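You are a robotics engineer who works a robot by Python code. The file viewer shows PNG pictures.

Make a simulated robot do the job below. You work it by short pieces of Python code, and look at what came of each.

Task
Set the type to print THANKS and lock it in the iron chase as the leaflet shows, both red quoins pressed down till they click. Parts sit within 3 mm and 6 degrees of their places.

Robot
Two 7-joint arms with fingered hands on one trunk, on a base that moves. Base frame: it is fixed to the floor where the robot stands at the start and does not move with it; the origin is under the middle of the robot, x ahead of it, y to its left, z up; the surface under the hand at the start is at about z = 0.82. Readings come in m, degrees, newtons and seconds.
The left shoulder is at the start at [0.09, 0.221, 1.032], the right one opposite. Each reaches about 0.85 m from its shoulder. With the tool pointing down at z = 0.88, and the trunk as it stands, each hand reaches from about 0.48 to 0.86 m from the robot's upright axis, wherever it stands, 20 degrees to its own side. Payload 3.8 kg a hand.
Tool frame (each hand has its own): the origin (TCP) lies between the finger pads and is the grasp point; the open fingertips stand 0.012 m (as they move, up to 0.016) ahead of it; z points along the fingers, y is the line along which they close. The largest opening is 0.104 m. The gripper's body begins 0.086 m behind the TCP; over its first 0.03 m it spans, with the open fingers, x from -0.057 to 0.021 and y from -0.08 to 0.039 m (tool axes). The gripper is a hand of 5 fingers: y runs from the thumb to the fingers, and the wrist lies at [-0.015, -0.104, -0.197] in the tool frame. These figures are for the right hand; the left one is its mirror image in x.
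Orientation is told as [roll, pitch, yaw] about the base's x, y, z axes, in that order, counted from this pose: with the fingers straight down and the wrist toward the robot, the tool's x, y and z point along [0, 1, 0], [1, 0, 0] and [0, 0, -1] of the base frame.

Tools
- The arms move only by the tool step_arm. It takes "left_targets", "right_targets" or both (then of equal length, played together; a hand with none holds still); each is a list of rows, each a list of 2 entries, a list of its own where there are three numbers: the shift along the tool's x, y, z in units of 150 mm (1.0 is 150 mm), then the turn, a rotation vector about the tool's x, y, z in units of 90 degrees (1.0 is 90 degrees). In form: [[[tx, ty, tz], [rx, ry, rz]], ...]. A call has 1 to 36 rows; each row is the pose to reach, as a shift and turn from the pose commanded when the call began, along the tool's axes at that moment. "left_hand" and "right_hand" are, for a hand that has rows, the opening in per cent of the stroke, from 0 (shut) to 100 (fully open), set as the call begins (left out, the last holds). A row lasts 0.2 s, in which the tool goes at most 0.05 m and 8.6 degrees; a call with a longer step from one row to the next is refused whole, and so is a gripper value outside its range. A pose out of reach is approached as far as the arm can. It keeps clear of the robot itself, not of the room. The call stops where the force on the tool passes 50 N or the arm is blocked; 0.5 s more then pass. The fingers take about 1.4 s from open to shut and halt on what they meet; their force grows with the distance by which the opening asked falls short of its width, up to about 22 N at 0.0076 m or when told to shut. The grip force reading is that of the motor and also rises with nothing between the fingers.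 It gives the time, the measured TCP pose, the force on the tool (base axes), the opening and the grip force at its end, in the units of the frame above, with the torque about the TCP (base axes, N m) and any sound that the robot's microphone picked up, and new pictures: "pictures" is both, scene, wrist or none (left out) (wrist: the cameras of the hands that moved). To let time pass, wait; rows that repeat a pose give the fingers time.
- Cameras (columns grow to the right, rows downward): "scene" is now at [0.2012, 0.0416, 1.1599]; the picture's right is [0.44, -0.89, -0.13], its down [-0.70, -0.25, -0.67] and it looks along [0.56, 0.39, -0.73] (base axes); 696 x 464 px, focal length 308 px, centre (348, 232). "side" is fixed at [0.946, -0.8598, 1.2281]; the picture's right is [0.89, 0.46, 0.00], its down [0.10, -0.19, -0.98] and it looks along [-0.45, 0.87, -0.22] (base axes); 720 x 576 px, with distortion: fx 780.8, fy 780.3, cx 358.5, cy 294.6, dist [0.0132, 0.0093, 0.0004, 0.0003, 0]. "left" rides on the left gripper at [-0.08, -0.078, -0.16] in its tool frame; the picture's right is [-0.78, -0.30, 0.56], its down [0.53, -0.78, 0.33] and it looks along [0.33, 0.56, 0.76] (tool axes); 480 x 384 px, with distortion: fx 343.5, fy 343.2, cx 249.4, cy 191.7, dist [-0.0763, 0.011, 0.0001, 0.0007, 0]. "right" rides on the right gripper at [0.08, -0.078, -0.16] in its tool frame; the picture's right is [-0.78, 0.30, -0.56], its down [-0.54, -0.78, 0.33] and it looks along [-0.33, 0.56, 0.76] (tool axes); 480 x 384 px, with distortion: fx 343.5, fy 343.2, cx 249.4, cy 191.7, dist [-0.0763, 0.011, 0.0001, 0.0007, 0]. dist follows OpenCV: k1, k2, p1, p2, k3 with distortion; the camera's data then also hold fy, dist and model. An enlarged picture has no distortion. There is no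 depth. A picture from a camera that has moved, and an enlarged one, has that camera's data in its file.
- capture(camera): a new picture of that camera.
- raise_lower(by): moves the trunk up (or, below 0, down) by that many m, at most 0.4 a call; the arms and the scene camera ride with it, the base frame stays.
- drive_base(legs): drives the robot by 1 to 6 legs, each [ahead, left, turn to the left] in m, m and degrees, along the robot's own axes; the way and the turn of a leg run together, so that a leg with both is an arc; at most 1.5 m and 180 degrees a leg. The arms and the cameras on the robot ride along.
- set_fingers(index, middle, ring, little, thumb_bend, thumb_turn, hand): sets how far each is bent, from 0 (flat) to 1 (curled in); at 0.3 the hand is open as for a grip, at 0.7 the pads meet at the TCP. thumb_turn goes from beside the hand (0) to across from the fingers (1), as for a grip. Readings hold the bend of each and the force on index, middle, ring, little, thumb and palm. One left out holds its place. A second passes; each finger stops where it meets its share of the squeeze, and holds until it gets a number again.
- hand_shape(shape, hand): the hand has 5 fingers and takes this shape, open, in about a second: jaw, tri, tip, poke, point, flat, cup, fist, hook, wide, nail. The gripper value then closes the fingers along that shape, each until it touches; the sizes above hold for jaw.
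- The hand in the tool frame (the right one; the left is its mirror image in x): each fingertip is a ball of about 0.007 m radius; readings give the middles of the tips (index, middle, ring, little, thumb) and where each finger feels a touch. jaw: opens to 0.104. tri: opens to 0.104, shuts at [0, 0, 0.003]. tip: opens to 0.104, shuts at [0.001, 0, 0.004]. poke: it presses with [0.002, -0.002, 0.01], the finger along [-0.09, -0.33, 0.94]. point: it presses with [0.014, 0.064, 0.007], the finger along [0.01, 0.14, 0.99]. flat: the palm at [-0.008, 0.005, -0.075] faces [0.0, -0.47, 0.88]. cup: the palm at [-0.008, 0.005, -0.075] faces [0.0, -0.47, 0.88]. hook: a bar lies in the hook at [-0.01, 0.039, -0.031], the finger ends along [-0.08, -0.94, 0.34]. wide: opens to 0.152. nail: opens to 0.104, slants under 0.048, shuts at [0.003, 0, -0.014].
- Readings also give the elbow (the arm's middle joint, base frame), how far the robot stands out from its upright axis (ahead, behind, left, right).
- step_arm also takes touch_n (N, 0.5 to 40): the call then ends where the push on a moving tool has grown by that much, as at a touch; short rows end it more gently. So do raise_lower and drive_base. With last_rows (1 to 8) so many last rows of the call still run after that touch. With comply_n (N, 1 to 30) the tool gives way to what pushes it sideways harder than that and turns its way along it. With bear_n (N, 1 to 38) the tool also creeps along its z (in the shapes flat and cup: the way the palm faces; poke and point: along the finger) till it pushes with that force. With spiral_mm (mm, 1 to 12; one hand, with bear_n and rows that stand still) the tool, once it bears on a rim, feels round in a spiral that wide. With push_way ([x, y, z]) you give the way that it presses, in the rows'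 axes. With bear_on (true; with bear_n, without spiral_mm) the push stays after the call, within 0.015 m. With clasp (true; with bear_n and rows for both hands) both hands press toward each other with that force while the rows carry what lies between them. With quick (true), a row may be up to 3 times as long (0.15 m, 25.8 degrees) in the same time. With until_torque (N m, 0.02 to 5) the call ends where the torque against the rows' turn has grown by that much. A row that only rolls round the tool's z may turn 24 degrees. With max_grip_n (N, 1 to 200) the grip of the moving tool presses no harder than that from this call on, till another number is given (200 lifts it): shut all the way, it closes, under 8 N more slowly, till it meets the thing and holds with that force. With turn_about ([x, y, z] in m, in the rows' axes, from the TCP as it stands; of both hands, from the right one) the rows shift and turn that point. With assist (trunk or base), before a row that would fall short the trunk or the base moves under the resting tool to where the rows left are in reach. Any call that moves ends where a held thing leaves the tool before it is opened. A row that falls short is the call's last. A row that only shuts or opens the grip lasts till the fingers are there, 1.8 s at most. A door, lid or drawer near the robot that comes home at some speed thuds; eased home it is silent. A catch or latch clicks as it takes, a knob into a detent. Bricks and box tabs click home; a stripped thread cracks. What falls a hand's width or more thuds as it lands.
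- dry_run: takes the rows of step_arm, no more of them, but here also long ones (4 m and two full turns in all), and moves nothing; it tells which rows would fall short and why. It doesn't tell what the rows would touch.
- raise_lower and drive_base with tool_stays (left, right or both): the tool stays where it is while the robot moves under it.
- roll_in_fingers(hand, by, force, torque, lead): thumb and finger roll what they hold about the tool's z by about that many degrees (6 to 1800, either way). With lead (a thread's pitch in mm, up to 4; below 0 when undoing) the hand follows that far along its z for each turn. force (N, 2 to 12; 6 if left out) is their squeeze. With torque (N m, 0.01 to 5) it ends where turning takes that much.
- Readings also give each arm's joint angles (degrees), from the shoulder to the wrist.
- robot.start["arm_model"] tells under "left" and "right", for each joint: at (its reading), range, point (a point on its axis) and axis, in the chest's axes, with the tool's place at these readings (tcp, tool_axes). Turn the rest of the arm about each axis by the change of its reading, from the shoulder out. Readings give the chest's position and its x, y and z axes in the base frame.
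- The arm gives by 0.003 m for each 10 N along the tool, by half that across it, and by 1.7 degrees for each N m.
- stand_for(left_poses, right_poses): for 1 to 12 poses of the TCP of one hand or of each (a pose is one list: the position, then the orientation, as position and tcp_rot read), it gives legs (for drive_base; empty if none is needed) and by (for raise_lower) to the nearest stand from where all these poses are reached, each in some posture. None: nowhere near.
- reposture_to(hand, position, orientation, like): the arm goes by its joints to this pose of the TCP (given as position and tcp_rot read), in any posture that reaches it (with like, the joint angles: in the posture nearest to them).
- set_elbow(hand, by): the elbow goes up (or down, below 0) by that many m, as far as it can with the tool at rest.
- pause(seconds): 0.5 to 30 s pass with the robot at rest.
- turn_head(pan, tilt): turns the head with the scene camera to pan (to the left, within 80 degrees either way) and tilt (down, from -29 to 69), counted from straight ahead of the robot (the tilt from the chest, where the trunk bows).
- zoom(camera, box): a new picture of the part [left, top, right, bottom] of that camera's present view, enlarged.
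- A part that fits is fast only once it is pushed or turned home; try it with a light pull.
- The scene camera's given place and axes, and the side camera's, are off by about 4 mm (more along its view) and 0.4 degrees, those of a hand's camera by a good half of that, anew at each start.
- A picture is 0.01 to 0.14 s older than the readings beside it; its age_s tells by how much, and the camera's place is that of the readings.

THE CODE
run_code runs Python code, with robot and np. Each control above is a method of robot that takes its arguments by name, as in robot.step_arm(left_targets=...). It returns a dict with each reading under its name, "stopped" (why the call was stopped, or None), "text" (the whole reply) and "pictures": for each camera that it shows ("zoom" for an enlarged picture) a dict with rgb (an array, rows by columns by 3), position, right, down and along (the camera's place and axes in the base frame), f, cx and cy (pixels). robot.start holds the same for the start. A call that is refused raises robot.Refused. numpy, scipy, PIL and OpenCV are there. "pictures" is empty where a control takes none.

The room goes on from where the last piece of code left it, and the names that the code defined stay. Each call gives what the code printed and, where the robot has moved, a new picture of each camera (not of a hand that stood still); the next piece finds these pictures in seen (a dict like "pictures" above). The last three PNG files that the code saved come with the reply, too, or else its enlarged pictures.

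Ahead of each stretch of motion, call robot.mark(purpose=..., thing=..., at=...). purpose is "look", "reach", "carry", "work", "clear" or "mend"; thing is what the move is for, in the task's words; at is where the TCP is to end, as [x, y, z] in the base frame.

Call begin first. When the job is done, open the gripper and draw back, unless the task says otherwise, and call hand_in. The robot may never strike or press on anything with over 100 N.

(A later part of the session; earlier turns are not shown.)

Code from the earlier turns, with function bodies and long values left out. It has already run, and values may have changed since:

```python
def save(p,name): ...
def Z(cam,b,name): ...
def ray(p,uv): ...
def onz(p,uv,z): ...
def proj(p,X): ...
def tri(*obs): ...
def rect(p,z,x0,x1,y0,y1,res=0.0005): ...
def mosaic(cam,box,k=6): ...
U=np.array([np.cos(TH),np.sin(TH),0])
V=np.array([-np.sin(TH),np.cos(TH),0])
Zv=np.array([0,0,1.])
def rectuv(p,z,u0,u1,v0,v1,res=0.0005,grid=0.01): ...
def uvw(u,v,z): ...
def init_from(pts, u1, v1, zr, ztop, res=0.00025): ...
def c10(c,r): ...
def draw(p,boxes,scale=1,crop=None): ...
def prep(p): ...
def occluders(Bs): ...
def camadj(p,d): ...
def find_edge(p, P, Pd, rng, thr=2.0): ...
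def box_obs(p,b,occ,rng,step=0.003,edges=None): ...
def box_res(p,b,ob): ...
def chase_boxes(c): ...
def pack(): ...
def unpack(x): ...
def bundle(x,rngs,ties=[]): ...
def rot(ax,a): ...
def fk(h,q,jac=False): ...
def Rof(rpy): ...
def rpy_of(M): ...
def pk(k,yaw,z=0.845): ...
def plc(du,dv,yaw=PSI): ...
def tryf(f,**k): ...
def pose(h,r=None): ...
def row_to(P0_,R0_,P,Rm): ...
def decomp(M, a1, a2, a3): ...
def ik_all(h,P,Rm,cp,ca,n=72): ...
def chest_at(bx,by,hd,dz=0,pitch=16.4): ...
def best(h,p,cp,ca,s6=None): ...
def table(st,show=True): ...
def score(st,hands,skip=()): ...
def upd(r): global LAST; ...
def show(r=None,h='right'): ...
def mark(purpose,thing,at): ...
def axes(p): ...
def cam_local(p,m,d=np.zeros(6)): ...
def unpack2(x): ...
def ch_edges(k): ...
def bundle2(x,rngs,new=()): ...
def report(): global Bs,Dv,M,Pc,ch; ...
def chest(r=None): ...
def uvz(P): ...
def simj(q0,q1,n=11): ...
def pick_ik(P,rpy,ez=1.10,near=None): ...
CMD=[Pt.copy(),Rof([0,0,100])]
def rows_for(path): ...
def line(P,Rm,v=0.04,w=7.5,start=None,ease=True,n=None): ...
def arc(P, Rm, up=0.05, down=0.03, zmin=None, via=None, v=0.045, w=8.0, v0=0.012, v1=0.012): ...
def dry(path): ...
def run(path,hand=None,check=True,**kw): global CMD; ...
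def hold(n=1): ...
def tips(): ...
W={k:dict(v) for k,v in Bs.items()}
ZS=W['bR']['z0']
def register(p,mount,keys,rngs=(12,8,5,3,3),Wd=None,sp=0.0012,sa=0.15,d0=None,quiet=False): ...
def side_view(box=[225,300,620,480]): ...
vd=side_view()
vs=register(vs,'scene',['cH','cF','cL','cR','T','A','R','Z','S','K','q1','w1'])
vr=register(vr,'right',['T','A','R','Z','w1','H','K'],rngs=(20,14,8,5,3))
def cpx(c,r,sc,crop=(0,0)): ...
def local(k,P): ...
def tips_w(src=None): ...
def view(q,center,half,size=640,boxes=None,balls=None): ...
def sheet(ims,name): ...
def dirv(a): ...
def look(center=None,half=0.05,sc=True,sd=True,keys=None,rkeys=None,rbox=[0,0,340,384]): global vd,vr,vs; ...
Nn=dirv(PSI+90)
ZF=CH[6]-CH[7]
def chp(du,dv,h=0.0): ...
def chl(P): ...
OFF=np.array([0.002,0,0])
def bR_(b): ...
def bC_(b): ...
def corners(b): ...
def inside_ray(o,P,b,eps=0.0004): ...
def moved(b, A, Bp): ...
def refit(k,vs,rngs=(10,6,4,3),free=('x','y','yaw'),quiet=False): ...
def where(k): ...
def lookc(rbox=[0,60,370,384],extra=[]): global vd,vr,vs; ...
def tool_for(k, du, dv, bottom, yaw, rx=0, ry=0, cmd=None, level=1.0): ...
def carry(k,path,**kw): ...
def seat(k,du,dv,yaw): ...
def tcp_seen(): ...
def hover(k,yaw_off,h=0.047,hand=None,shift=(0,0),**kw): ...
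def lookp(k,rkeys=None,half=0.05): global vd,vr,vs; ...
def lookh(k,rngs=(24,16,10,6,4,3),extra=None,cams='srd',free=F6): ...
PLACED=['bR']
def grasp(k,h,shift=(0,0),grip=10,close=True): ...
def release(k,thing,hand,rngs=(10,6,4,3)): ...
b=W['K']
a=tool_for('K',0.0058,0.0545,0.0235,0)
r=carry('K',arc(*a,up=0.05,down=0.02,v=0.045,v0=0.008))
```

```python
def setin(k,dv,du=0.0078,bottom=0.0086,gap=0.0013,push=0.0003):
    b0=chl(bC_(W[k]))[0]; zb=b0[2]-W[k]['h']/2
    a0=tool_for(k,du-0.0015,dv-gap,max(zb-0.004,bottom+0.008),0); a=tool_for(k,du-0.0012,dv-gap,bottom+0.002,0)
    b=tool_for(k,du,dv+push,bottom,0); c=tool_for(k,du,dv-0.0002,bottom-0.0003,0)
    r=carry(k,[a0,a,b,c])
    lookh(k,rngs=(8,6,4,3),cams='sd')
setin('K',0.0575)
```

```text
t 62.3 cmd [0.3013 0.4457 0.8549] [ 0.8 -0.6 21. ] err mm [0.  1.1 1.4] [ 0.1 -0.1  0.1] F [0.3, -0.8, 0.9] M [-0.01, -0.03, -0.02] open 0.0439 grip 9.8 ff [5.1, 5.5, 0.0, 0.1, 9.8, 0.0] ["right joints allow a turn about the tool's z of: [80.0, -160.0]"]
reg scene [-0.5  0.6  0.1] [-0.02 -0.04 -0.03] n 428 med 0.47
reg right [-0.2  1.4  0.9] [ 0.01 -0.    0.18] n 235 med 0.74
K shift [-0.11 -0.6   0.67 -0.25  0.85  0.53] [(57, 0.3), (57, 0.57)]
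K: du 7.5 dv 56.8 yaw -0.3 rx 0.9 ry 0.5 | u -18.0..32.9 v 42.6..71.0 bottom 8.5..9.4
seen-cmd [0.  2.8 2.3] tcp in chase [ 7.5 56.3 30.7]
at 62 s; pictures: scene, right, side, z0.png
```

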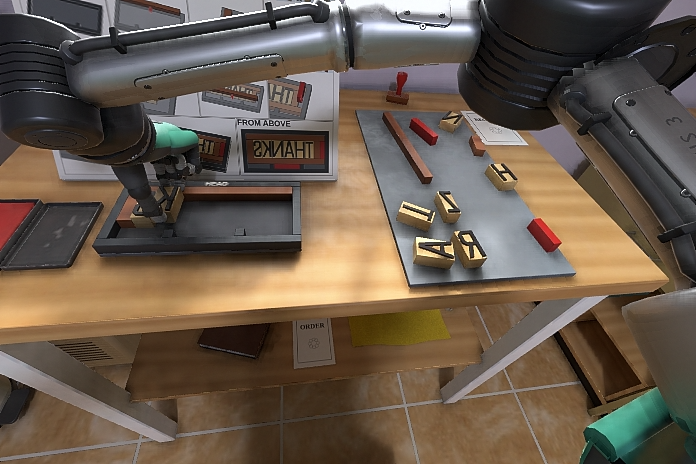

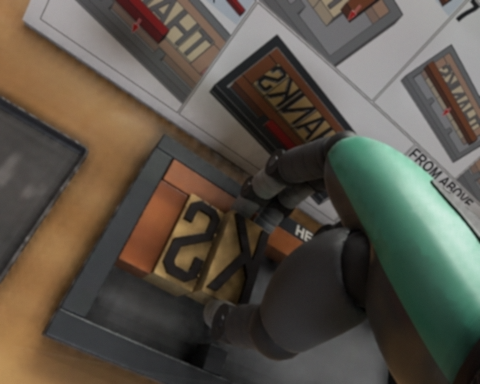

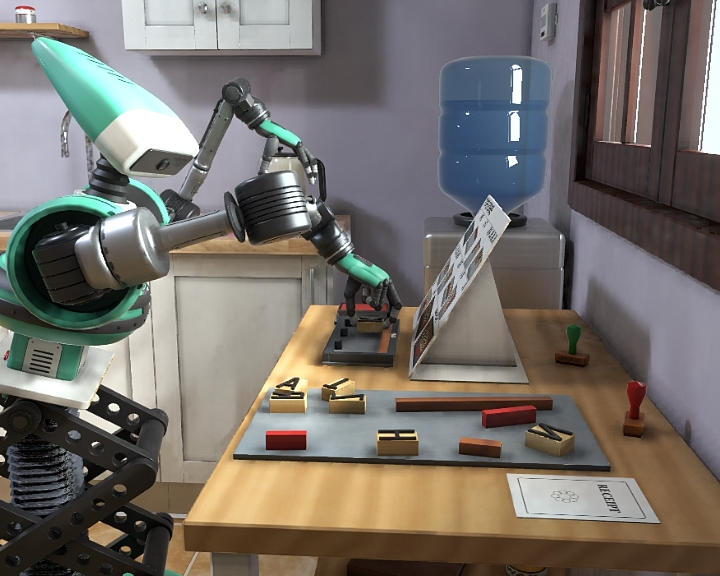

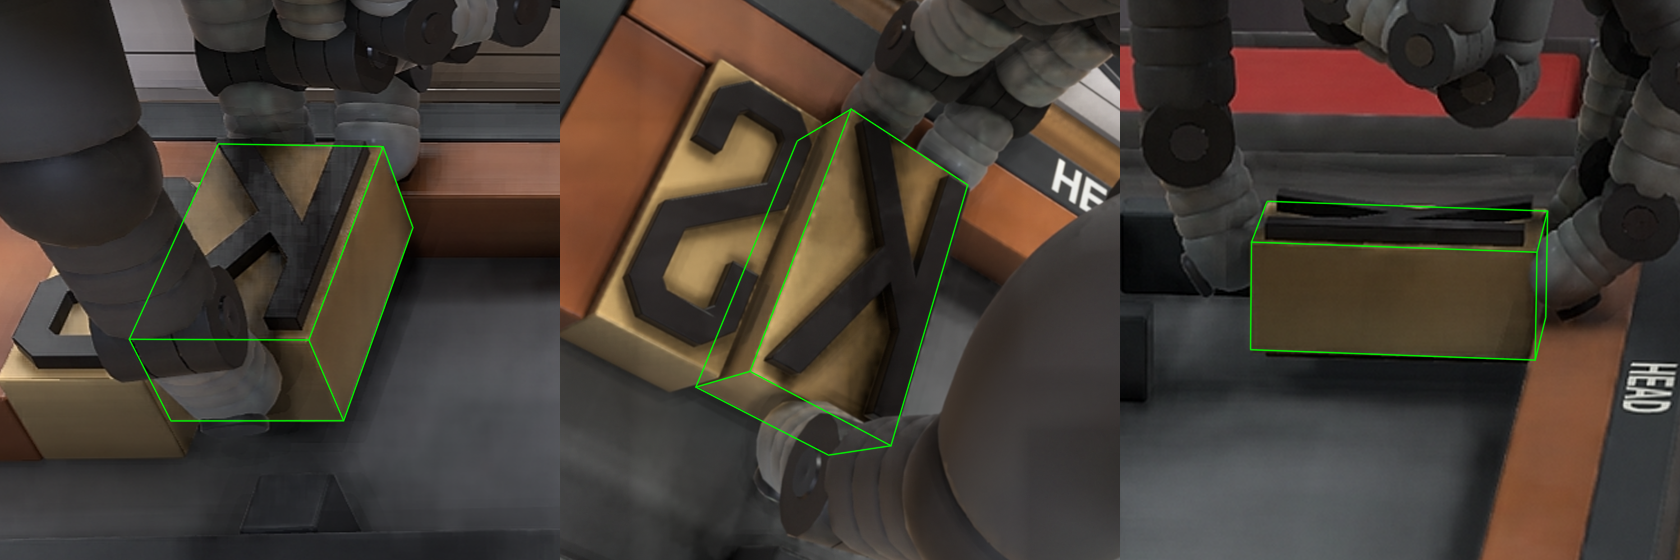

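```python
release('K','type K',55)
b=W['N']; mark('reach','type N',[b['x'],b['y'],ZS+0.022])
r=hover('N',0,h=0.05,hand=63,up=0.04,down=0.015,via=-0.085*U-0.02*V,v1=0.02)
print(tips(),r['right_joint angles'])
lookp('N')
```

```text
t 63.8 cmd [0.3013 0.4457 0.8549] [ 0.8 -0.6 21. ] err mm [-0.1  1.1  1.4] [ 0.1 -0.1  0.1] F [0.6, 0.3, 0.3] M [0.02, -0.03, -0.02] open 0.0596 grip 0.1 ff [0.0, 0.3, 0.0, 0.0, 0.1, 0.0] ["right joints allow a turn about the tool's z of: [80.0, -160.0]"]
reg scene [-0.5  0.7 -0. ] [-0.02 -0.05 -0.02] n 426 med 0.48
reg right [-0.1  1.6  0.6] [-0.02 -0.01  0.19] n 235 med 0.75
K shift [ 0.09 -0.5  -1.85] [(48, 0.66), (35, 1.3), (53, 0.96)]
K: du 7.4 dv 56.3 yaw -2.1 rx 0.0 ry 0.0 | u -18.4..33.2 v 41.4..71.1 bottom 0.0..0.0
t 67.5 cmd [0.7375 0.0717 0.8767] [  0.    0.  -17.9] err mm [-1.4 -1.   1.4] [-0.1  0.3  0.2] F [0.0, -0.5, 0.2] M [-0.01, -0.04, -0.03] open 0.0658 grip 0.1 ff [0.0, 0.0, 0.1, 0.0, 0.1, 0.0] ["right joints allow a turn about the tool's z of: [30.0, -70.0]"]
[[ 0.0086  0.0396  0.004 ]
 [-0.0089  0.0403  0.0035]
 [-0.025  -0.0072 -0.0557]
 [-0.0367 -0.0083 -0.062 ]
 [-0.0001 -0.0404  0.0029]] [120.3, 49.1, -108.3, 54.9, 69.3, -70.7, 63.9]
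reg scene [ 0.2  0.3 -0. ] [0.   0.02 0.01] n 972 med 0.33
reg right [ 1.2  1.1 -0.1] [ 0.07 -0.    0.13] n 106 med 0.51
N shift [ 0.03  0.01 -0.05] [(68, 0.34), (65, 0.52), (63, 0.59)]
seen-cmd [-0.   0.4  1.3] [-0.03  0.34  0.28] tcp in part [-2.1 -0.3 51.3]
at 67 s; pictures: scene, right, side, z1.png, z0.png
```

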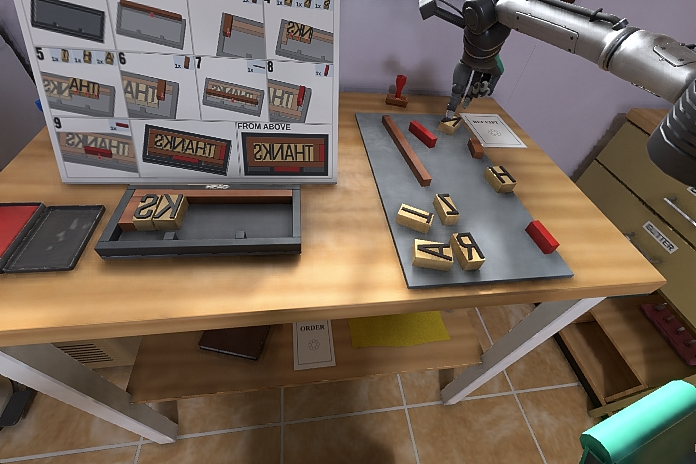

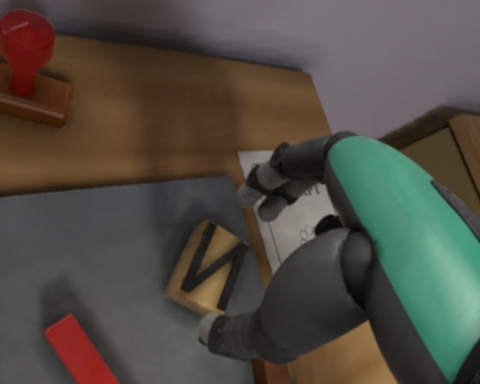

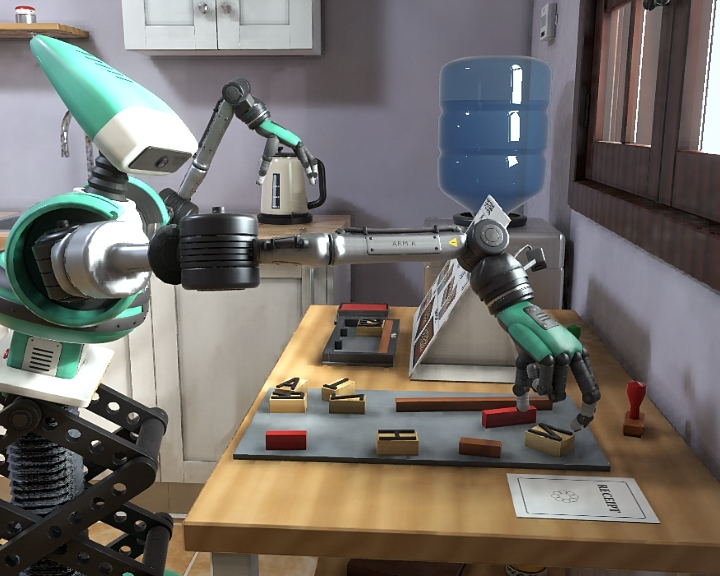

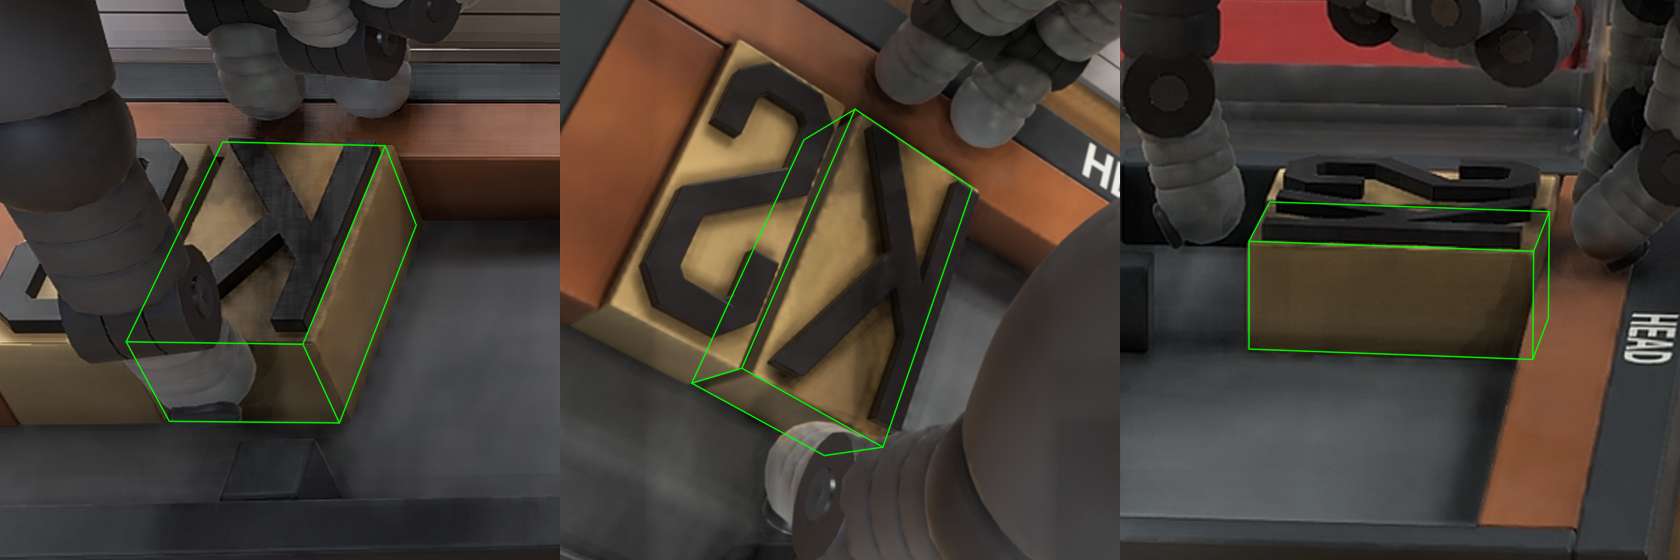

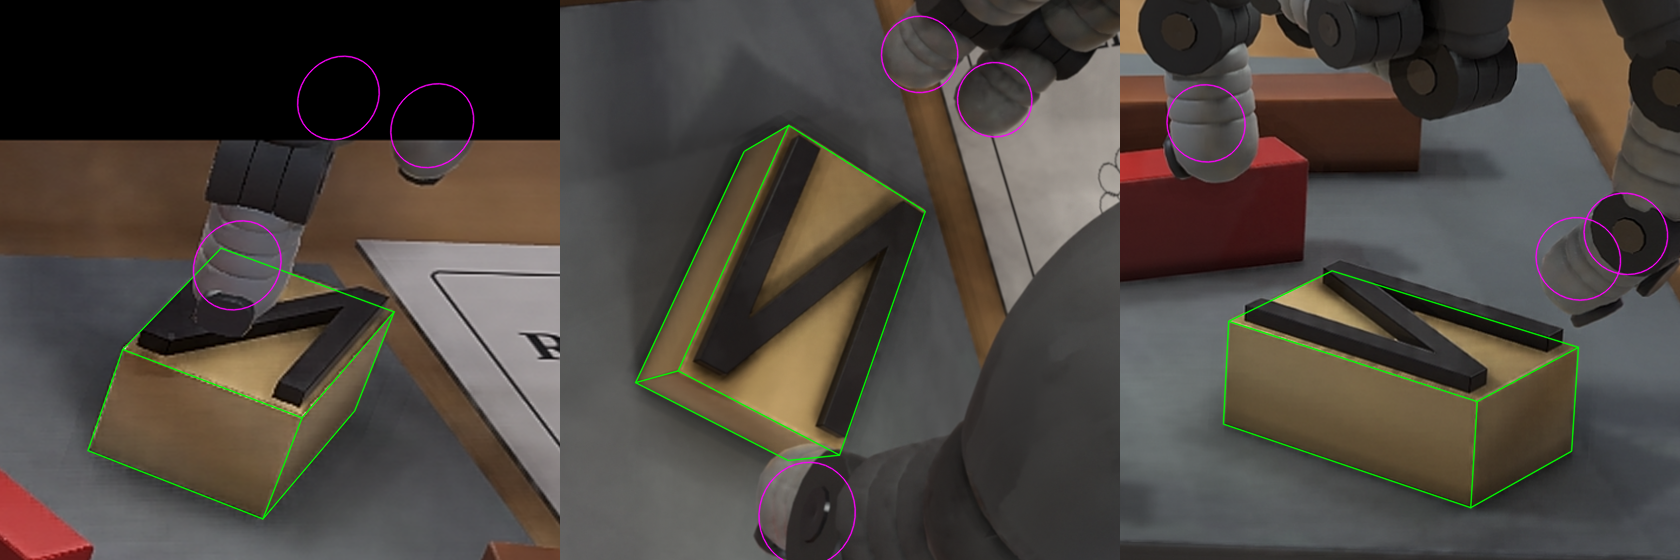

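```python
refit('K',[vs,vd],rngs=(12,8,6,4,3)); where('K')
HP=np.array([[0.08,-0.078,-0.16,0.04],[0.009,0.05,0,0.012],[-0.009,0.05,0,0.012],[0.01,0.05,-0.04,0.015],[-0.045,0.02,-0.04,0.015],[-0.015,0.0,-0.10,0.05],[-0.015,-0.104,-0.197,0.05],[0,-0.05,0,0.012]])
def leaflet_gap(path,extra=[]):
    g=9
    for P,Rm in path:
        for x_,y_,z_,rr in list(HP)+list(extra):
            u_,v_,zz=uvz(P+OFF+Rm@np.array([x_,y_,z_]))
            dp=((0.526-u_)*0.267+(zz-0.817)*0.150)/np.hypot(0.267,0.150)  # in front of the sheet
            g=min(g,np.hypot(max(dp,0),max(0.05-v_,0))-rr)
    return g
r=grasp('N',0.0225,shift=(0.001,0.0))
assert 0.043<r['right_opening']<0.054
a=tool_for('N',0.0058,0.0195,0.0235,0)
mark('carry','type N',tool_for('N',0.0078,0.0258,0.008,0)[0])
path=arc(*a,up=0.05,down=0.02,v=0.045,v0=0.008,via=-0.085*U-0.02*V); print('gap',leaflet_gap(path)); assert leaflet_gap(path)>0.012
r=carry('N',path)
lookh('N')
```

```text
K shift [ 0.57 -1.57  0.58] [(64, 0.17), (57, 0.71)]
K: du 7.3 dv 54.6 yaw -1.5 rx 0.0 ry 0.0 | u -18.4..33.0 v 40.0..69.2 bottom 0.0..0.0
t 68.6 cmd [0.7405 0.071  0.8479] [  0.    0.  -17.9] err mm [ 0.7 -0.5  0.7] [ 0.1 -0.   0.1] F [0.2, 0.4, -0.2] M [-0.02, 0.01, 0.02] open 0.0658 grip 0.0 ff [0.0, 0.2, 0.0, 0.0, 0.0, 0.1] ["right joints allow a turn about the tool's z of: [30.0, -70.0]"]
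t 70.1 cmd [0.7405 0.071  0.8479] [  0.    0.  -17.9] err mm [-0.   0.   1.9] [ 0.1 -0.   0.1] F [-0.7, 0.1, 0.1] M [-0.01, -0.03, 0.0] open 0.0455 grip 10.3 ff [4.5, 4.2, 0.0, 0.0, 8.6, 0.1] ["right joints allow a turn about the tool's z of: [30.0, -70.0]"]
[[ 0.0074  0.0277  0.0041]
 [-0.0087  0.0274  0.0042]
 [-0.0001 -0.0334  0.0023]]
gap 0.03366004210316846
t 74.0 cmd [0.3141 0.415  0.8712] [ 0.   0.  21.7] err mm [-0.2 -0.   0.1] [ 0.1  0.  -0.3] F [0.1, -0.1, -0.1] M [-0.01, -0.05, -0.03] open 0.0448 grip 9.6 ff [5.6, 4.4, 0.0, 0.0, 10.0, 0.0] ["right joints allow a turn about the tool's z of: [100.0, -170.0]"]
reg scene [-1.   0.1  1.5] [ 0.06 -0.13 -0.02] n 490 med 0.46
reg right [0.3 1.9 0.7] [-0.27 -0.11  0.09] n 344 med 0.65
N shift [ 0.02  0.28  0.17 -0.19 -1.84  0.56] [(58, 0.46), (54, 0.48), (71, 0.65)]
N: du 5.9 dv 19.8 yaw -0.2 rx -1.8 ry 0.6 | u -19.5..31.3 v 2.4..37.1 bottom 22.9..24.5
seen-cmd [0.5 1.3 1.1] tcp in chase [ 7.9 21.5 45.9]
at 74 s; pictures: scene, right, side, z0.png
```

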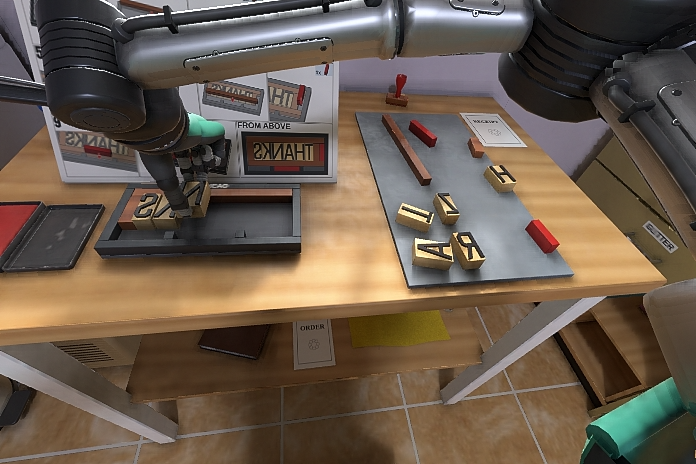

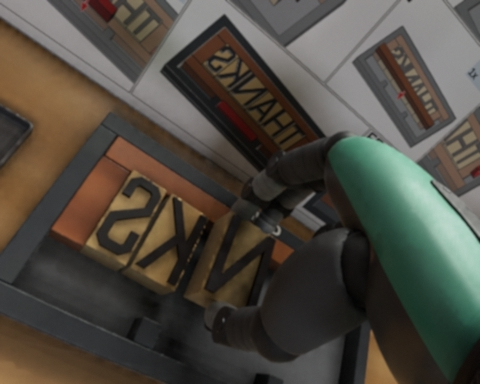

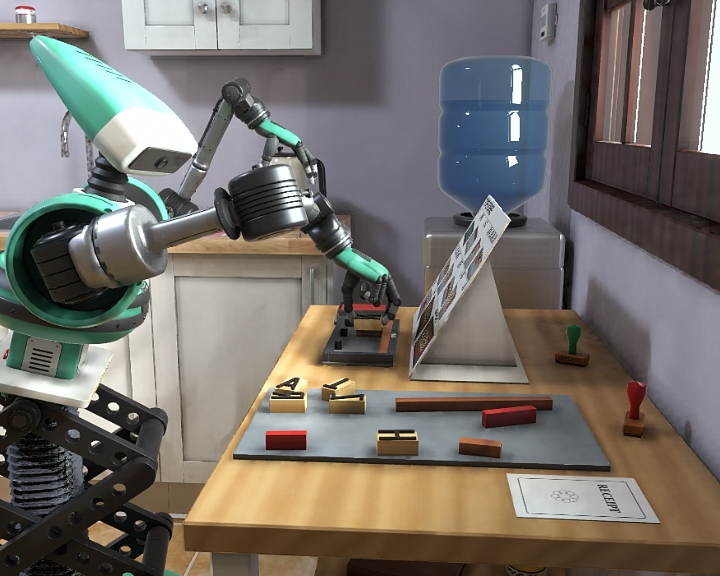

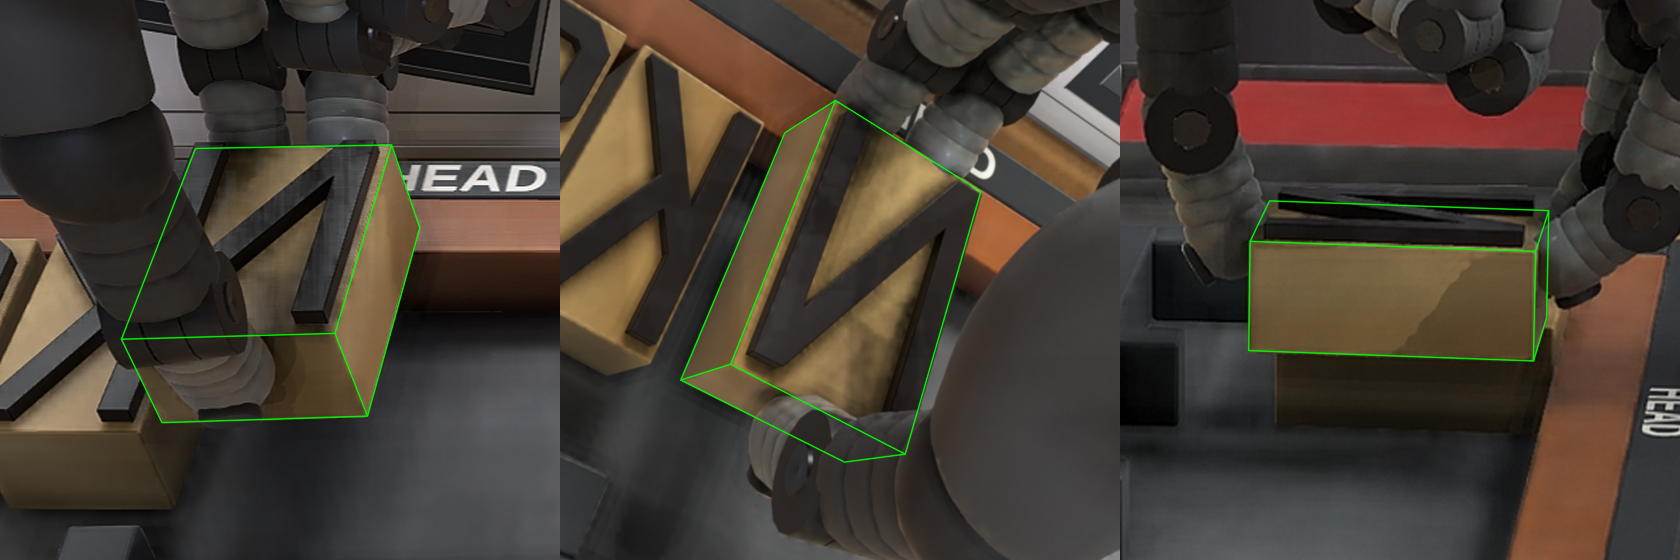

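```python
def setin(k,dv,du=0.0078,bottom=0.0086,gap=0.0013,push=0.0003,nb=None):
    b0=chl(bC_(W[k]))[0]; zb=b0[2]-W[k]['h']/2
    a0=tool_for(k,du-0.0015,dv-gap,max(zb-0.005,bottom+0.008),0); a=tool_for(k,du-0.0009,dv-gap,bottom+0.002,0)
    m=tool_for(k,du-0.0003,dv-gap*0.4,bottom+0.0005,0); b=tool_for(k,du,dv+push,bottom,0); c=tool_for(k,du,dv-0.0002,bottom-0.0003,0)
    r=carry(k,[a0,a]+([m] if gap>0.002 else [])+[b,c])
    if nb: seat(nb,chl(bC_(W[nb]))[0][0],dv+(W[k]['W']+W[nb]['W'])/2+0.0002,0)
    lookh(k,rngs=(8,6,4,3),cams='sd')
    if nb: refit(nb,[vs,vr],rngs=(8,6,4,3)); where(nb)
setin('N',0.0263,gap=0.0045,push=0.0005,nb='K',bottom=0.0082)
```

```text
t 75.0 cmd [0.3135 0.4212 0.8555] [ 1.8 -0.6 21.9] err mm [-1.3 -0.3 -0.3] [-0.   0.3 -0.1] F [-0.6, -1.7, 0.0] M [-0.01, -0.01, -0.01] open 0.0455 grip 10.1 ff [4.9, 4.1, 0.1, 0.1, 10.6, 0.0] ["right joints allow a turn about the tool's z of: [100.0, -180.0]"]
reg scene [-0.6  0.6 -0.1] [-0.01 -0.06 -0.02] n 469 med 0.47
reg right [-0.1  2.1  0.5] [-0.08 -0.04  0.1 ] n 296 med 0.84
N shift [-0.5   0.37  0.39 -0.2  -0.18 -0.22] [(61, 0.35), (64, 0.57)]
N: du 7.5 dv 26.6 yaw -0.2 rx -0.2 ry -0.2 | u -17.9..32.8 v 9.5..43.8 bottom 8.1..8.4
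seen-cmd [-1.3  1.7  0.3] tcp in chase [ 8.2 28.5 29.3]
K shift [-0.03  0.02 -0.58] [(32, 0.43), (42, 0.84)]
K: du 7.3 dv 57.5 yaw -0.6 rx 0.0 ry 0.0 | u -18.2..32.8 v 43.3..71.6 bottom 0.0..0.0
at 75 s; pictures: scene, right, side, z0.png
```

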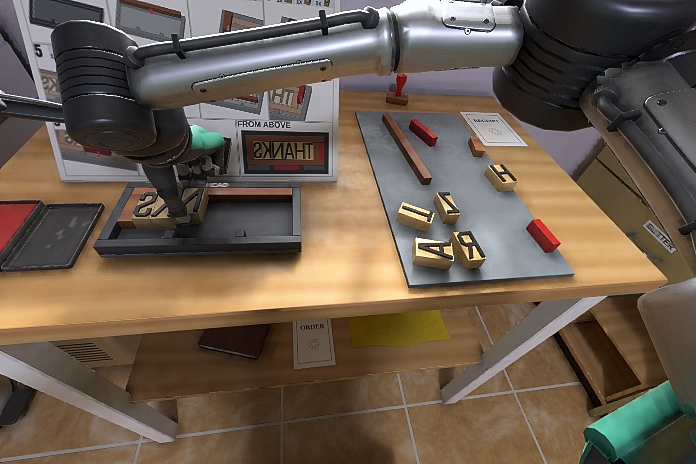

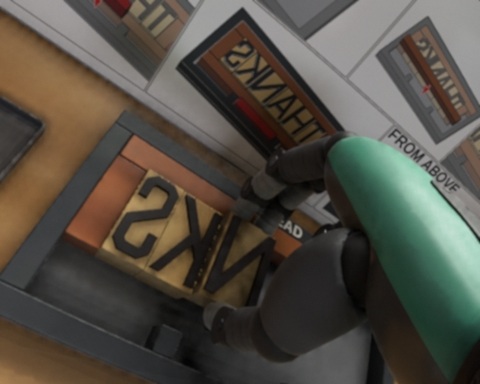

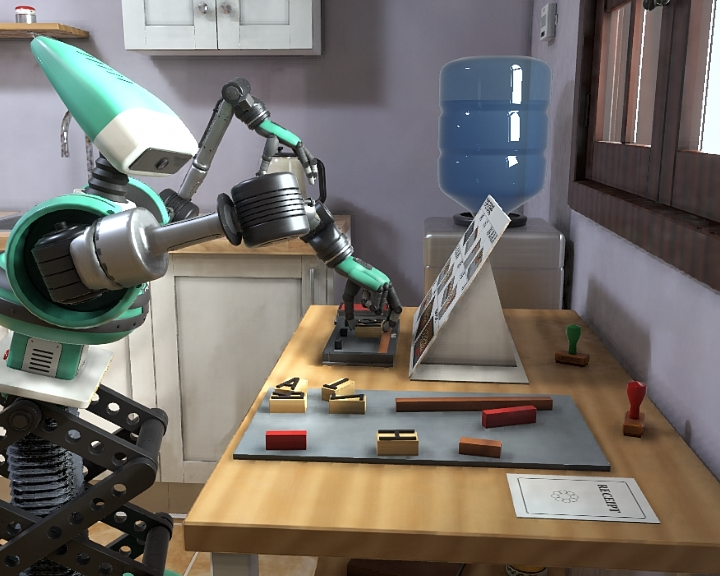

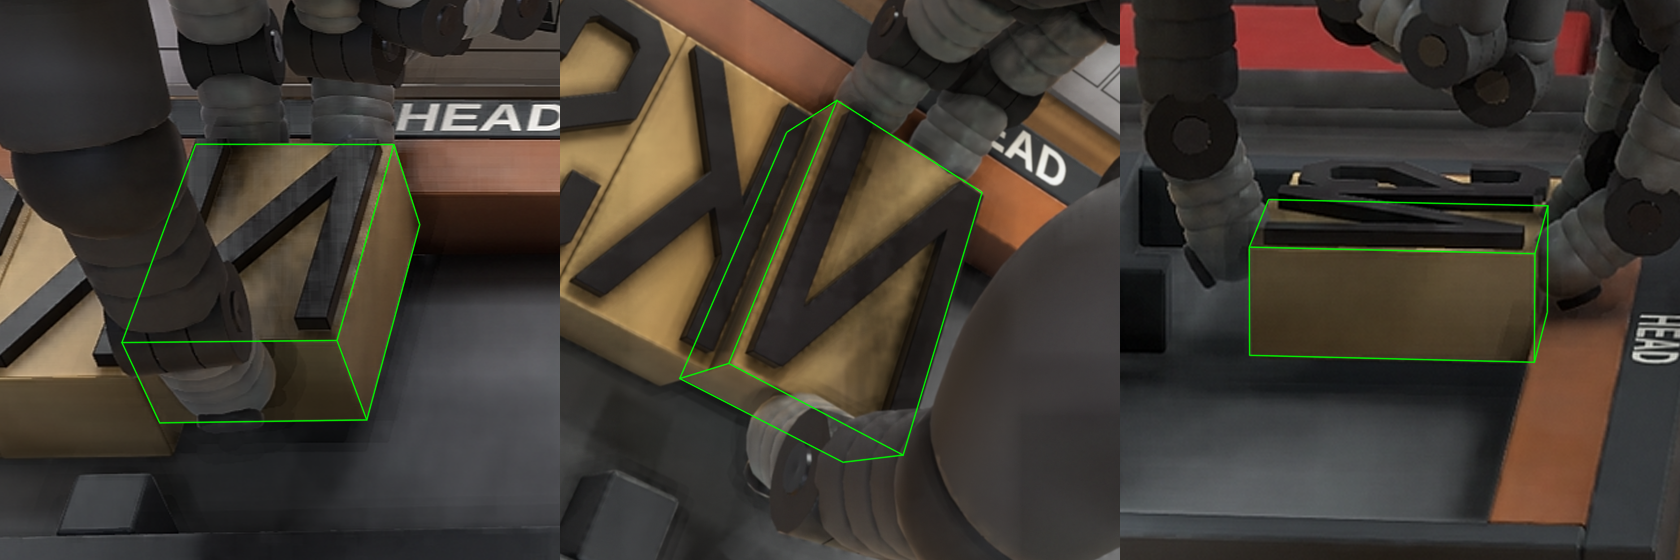

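```python
r=carry('N',line(CMD[0]-0.0005*Nn-0.0002*Zv,CMD[1],n=1,ease=False))
release('N','type N',55)
print(local('A',corners(W['R'])[:4])*1000)
b=W['A']; mark('reach','type A',[b['x'],b['y'],ZS+0.022])
r=hover('A',0,h=0.046,hand=57,shift=(0.004,0.0045),up=0.04,down=0.015,v1=0.02)
print(tips(),r['right_joint angles'])
lookp('A')
print(local('A',tips_w(tcp_seen()))*1000)
```

```text
t 75.6 cmd [0.3137 0.4208 0.8553] [ 1.8 -0.6 21.9] err mm [-1.4 -0.4  0.2] [-0.   0.3 -0. ] F [-1.0, -0.7, 0.4] M [-0.01, 0.03, 0.0] open 0.0455 grip 9.9 ff [5.1, 4.0, 0.0, 0.0, 10.2, 0.0] ["right joints allow a turn about the tool's z of: [100.0, -180.0]"]
t 77.1 cmd [0.3137 0.4208 0.8553] [ 1.8 -0.6 21.9] err mm [-1.2 -0.3 -0.2] [-0.   0.3 -0. ] F [0.6, -0.3, -0.5] M [0.0, 0.02, -0.03] open 0.0567 grip 0.1 ff [0.0, 0.1, 0.0, 0.0, 0.0, 0.1] ["right joints allow a turn about the tool's z of: [100.0, -180.0]"]
reg scene [-0.6  0.7 -0.1] [-0.03 -0.06 -0.03] n 470 med 0.45
reg right [ 0.6  1.8 -0.1] [-0.01  0.03  0.09] n 296 med 0.84
N shift [0.18 0.1  0.1 ] [(62, 0.29), (32, 0.84), (60, 0.49)]
N: du 7.7 dv 26.2 yaw -0.1 rx 0.0 ry 0.0 | u -17.6..33.0 v 9.1..43.2 bottom 0.0..0.0
[[-69.4538   3.8049   0.    ]
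 [-54.4604 -44.5637   0.    ]
 [-30.614  -37.1718   0.    ]
 [-45.6074  11.1969   0.    ]]
t 80.2 cmd [0.3433 0.0846 0.8727] [ 0.   0.  98.6] err mm [-1.4  1.   1.2] [-0.1 -0.2 -0.1] F [-0.3, 0.4, 0.2] M [0.0, -0.02, -0.01] open 0.0587 grip 0.1 ff [0.1, 0.1, 0.0, 0.0, 0.0, 0.0] ["right joints allow a turn about the tool's z of: [20.0, -170.0]"]
[[ 0.0089  0.036   0.0036]
 [-0.0092  0.0363  0.0036]
 [-0.0251 -0.0073 -0.0556]
 [-0.0364 -0.0087 -0.0619]
 [ 0.     -0.0369  0.0032]] [125.7, 100.6, -99.1, 133.6, 112.6, -67.0, -31.4]
reg scene [0.4 1.2 0.1] [-0.04  0.03 -0.01] n 802 med 0.4
reg right [1.1 0.3 0.4] [ 0.02 -0.17  0.01] n 378 med 0.43
A shift [-0.04  0.17 -0.02] [(75, 0.22), (54, 0.76), (32, 0.65)]
seen-cmd [0.2 1.3 1.9] [-0.05 -0.38 -0.05] tcp in part [ 5.4  6.1 47.9]
[[ 41.4041  14.9473  44.1938]
 [ 41.6933  -3.1525  44.3092]
 [-31.5004   6.0944  44.7788]]
at 80 s; pictures: scene, right, side, z1.png, z0.png
```

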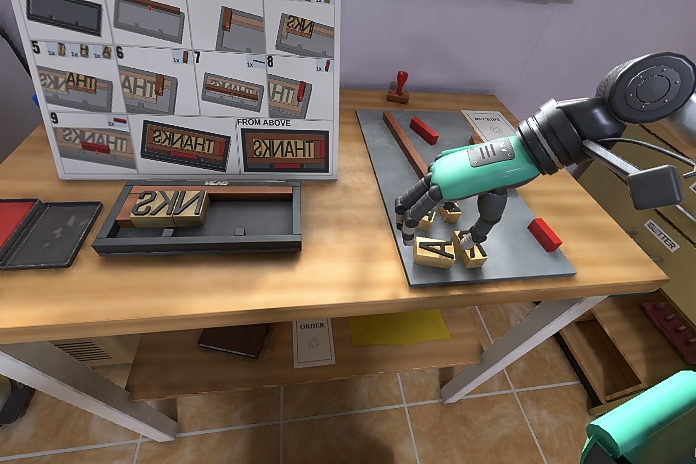

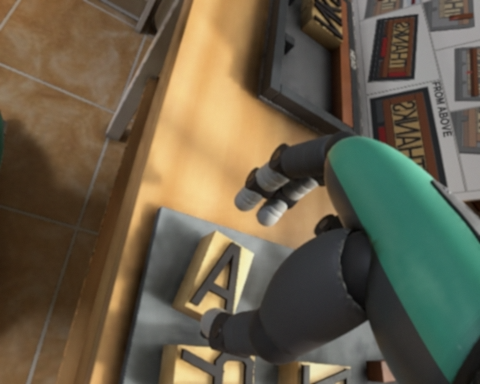

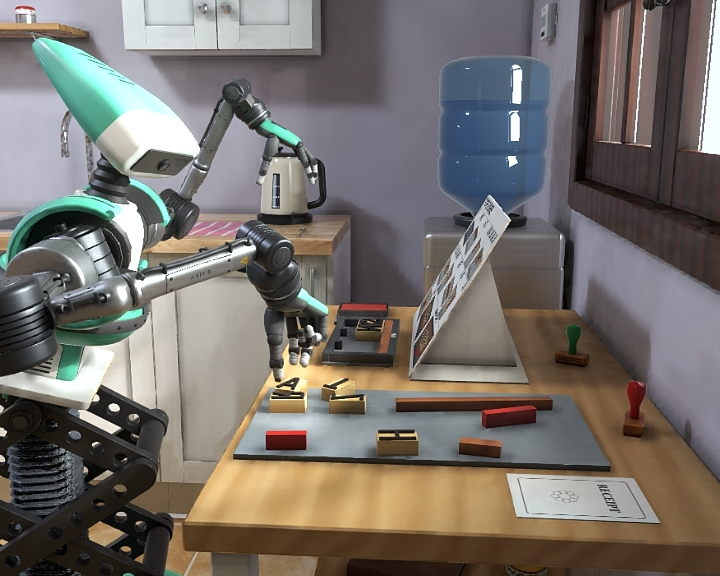

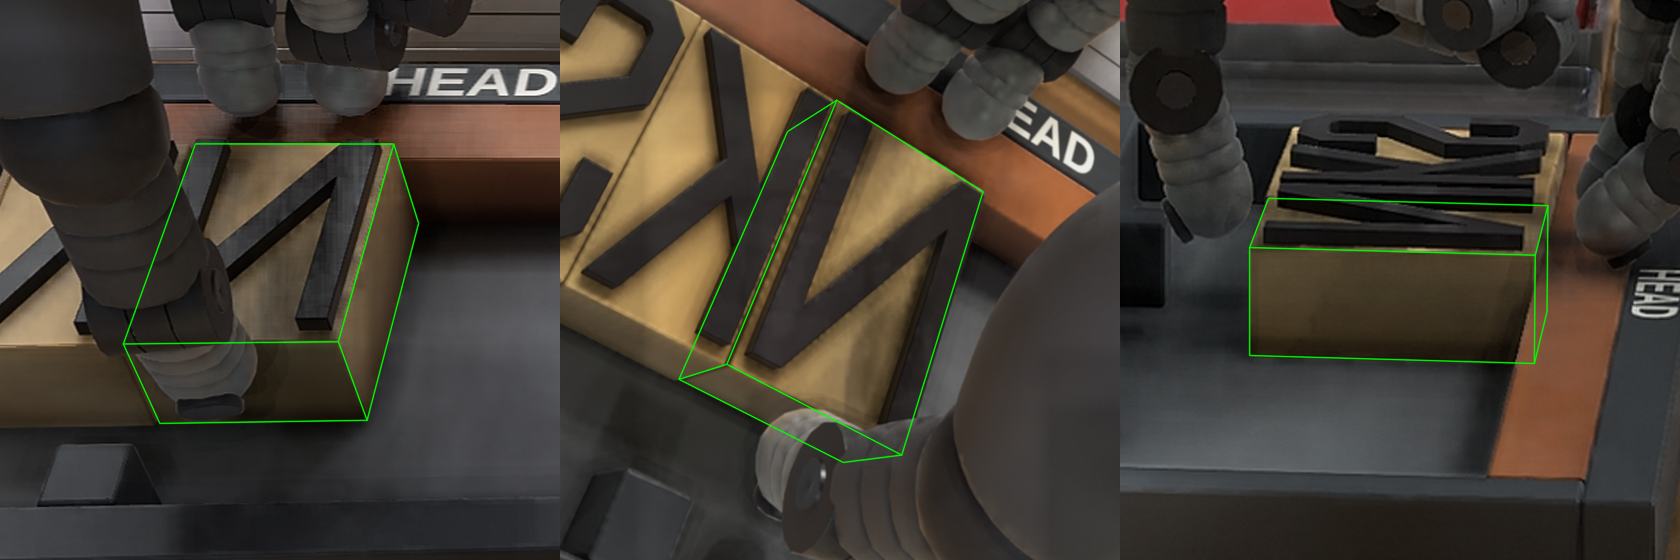

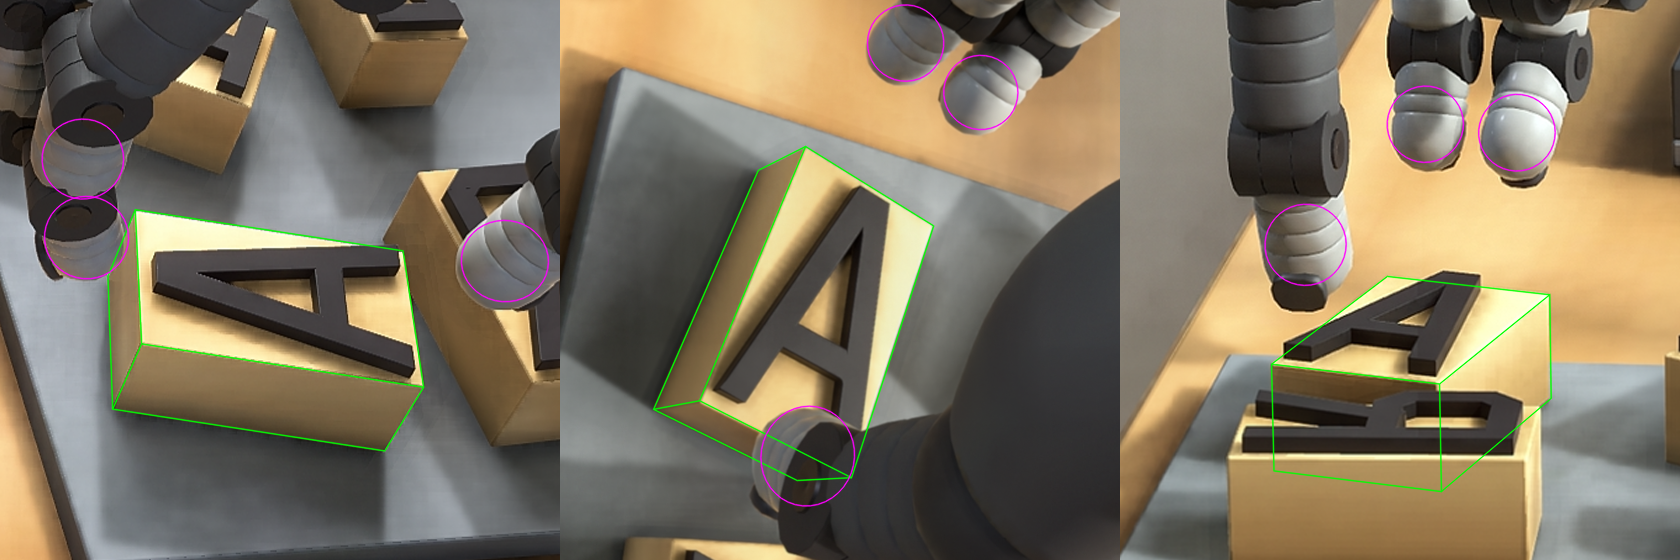

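```python
b=W['A']; T_=tcp_seen(); tgt=np.array([b['x'],b['y'],ZS+0.0228])+0.0038*dirv(b['yaw'])+0.0045*dirv(b['yaw']+90)
P=tgt-(T_[0]-CMD[0]-np.array([0,0,0.0007]))
r=run([(P+[0,0,0.014],CMD[1]),(P+[0,0,0.007],CMD[1]),(P,CMD[1])],touch_n=4)
if not r['stopped'] and max(r['right_finger forces'])<2:
    r=run(hold(2),hand=0,max_grip_n=10); print(tips()[[0,1,4]])
    assert 0.043<r['right_opening']<0.054
    W['A']['x']+=0.0025*dirv(b['yaw'])[0]; W['A']['y']+=0.0025*dirv(b['yaw'])[1]
    a=tool_for('A',0.0058,-0.0115,0.0235,0)
    mark('carry','type A',tool_for('A',0.0078,-0.007,0.008,0)[0])
    path=arc(*a,up=0.05,down=0.02,v=0.045,v0=0.008); print('gap',leaflet_gap(path)); assert leaflet_gap(path)>0.012
    r=carry('A',path)
    lookh('A')
```

```text
t 81.7 cmd [0.3451 0.0833 0.8482] [ 0.   0.  98.6] err mm [-0.9  0.6  1.6] [-0.1 -0.1 -0.2] F [0.1, -1.1, 0.9] M [0.03, -0.02, 0.03] open 0.0585 grip 0.1 ff [0.0, 0.0, 0.0, 0.0, 0.0, 0.0] ["right joints allow a turn about the tool's z of: [20.0, -170.0]"]
t 83.2 cmd [0.3451 0.0833 0.8482] [ 0.   0.  98.6] err mm [-0.9  0.8  1.5] [-0.1 -0.1 -0.2] F [0.3, -0.4, -0.2] M [-0.04, 0.01, -0.01] open 0.0451 grip 10.0 ff [4.9, 4.9, 0.1, 0.1, 9.9, 0.1] ["right joints allow a turn about the tool's z of: [20.0, -170.0]"]
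[[ 0.0086  0.0295  0.0042]
 [-0.0087  0.029   0.0044]
 [-0.0001 -0.0319  0.0029]]
gap 0.037974670775893574
t 86.2 cmd [0.3215 0.3874 0.8716] [ 0.   0.  21.7] err mm [0.4 0.4 1.1] [-0.2  0.  -0.1] F [0.0, 0.8, -0.7] M [-0.05, 0.02, 0.01] open 0.0445 grip 10.4 ff [5.1, 4.5, 0.0, 0.0, 9.7, 0.1] ["right joints allow a turn about the tool's z of: [120.0, -190.0]"]
reg scene [-1.1  1.2 -0.5] [-0.03 -0.11 -0.03] n 491 med 0.48
reg right [0.8 1.6 0.7] [-0.11  0.01 -0.04] n 370 med 0.75
A shift [-1.52  0.49  0.6  -1.86  0.53  0.87] [(59, 0.94), (49, 1.11), (68, 0.58)]
A: du 4.6 dv -10.5 yaw -1.9 rx 0.5 ry 0.9 | u -21.4..30.5 v -27.4..6.4 bottom 23.6..24.6
seen-cmd [1.1 1.6 1.9] tcp in chase [ 5.3 -6.8 47. ]
at 86 s; pictures: scene, right, side, z0.png
```

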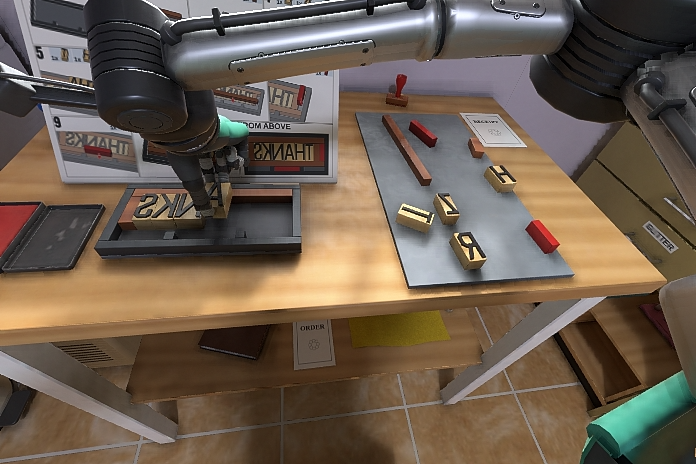

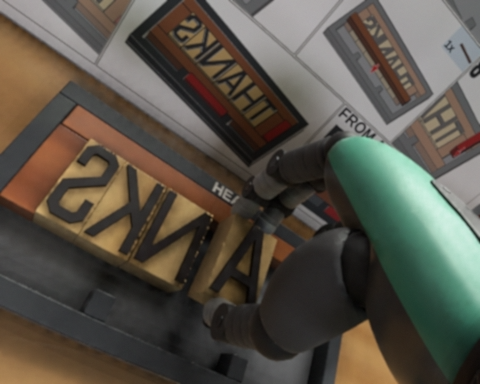

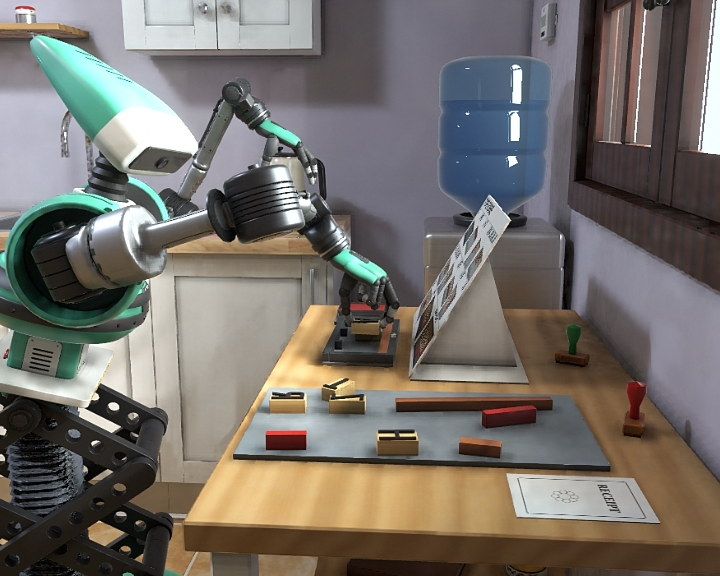

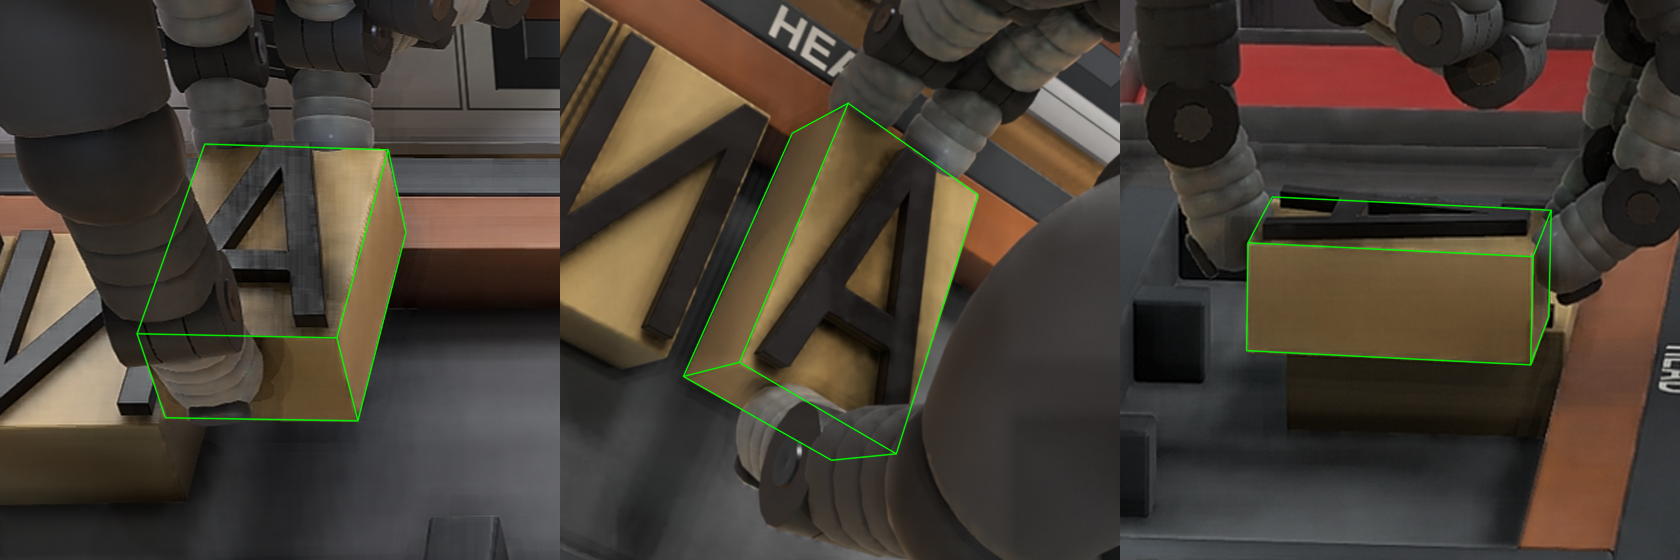

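```python
setin('A',-0.0072,gap=0.0018,push=0.0002,bottom=0.0078)
```

```text
t 87.1 cmd [0.3231 0.3915 0.855 ] [-0.6 -0.9 23.6] err mm [-0.1 -0.6  1.8] [ 0.   0.1 -0.2] F [-1.2, -0.2, -1.5] M [0.0, -0.02, 0.01] open 0.0445 grip 10.2 ff [5.0, 4.7, 0.0, 0.1, 10.0, 0.1] ["right joints allow a turn about the tool's z of: [120.0, -190.0]"]
reg scene [-0.7  0.9 -0.4] [-0.02 -0.09 -0.04] n 493 med 0.46
reg right [0.7 1.2 1.4] [-0.09 -0.02  0.15] n 378 med 0.85
A shift [-0.3  -0.15 -0.02  0.58 -1.53 -0.44] [(60, 0.15), (58, 0.41)]
A: du 7.5 dv -7.4 yaw 0.6 rx -1.5 ry -0.4 | u -18.1..33.0 v -23.9..9.1 bottom 6.9..8.1
seen-cmd [0.8 0.6 3.3] tcp in chase [ 7.6 -4.4 31.8]
at 87 s; pictures: scene, right, side, z0.png
```

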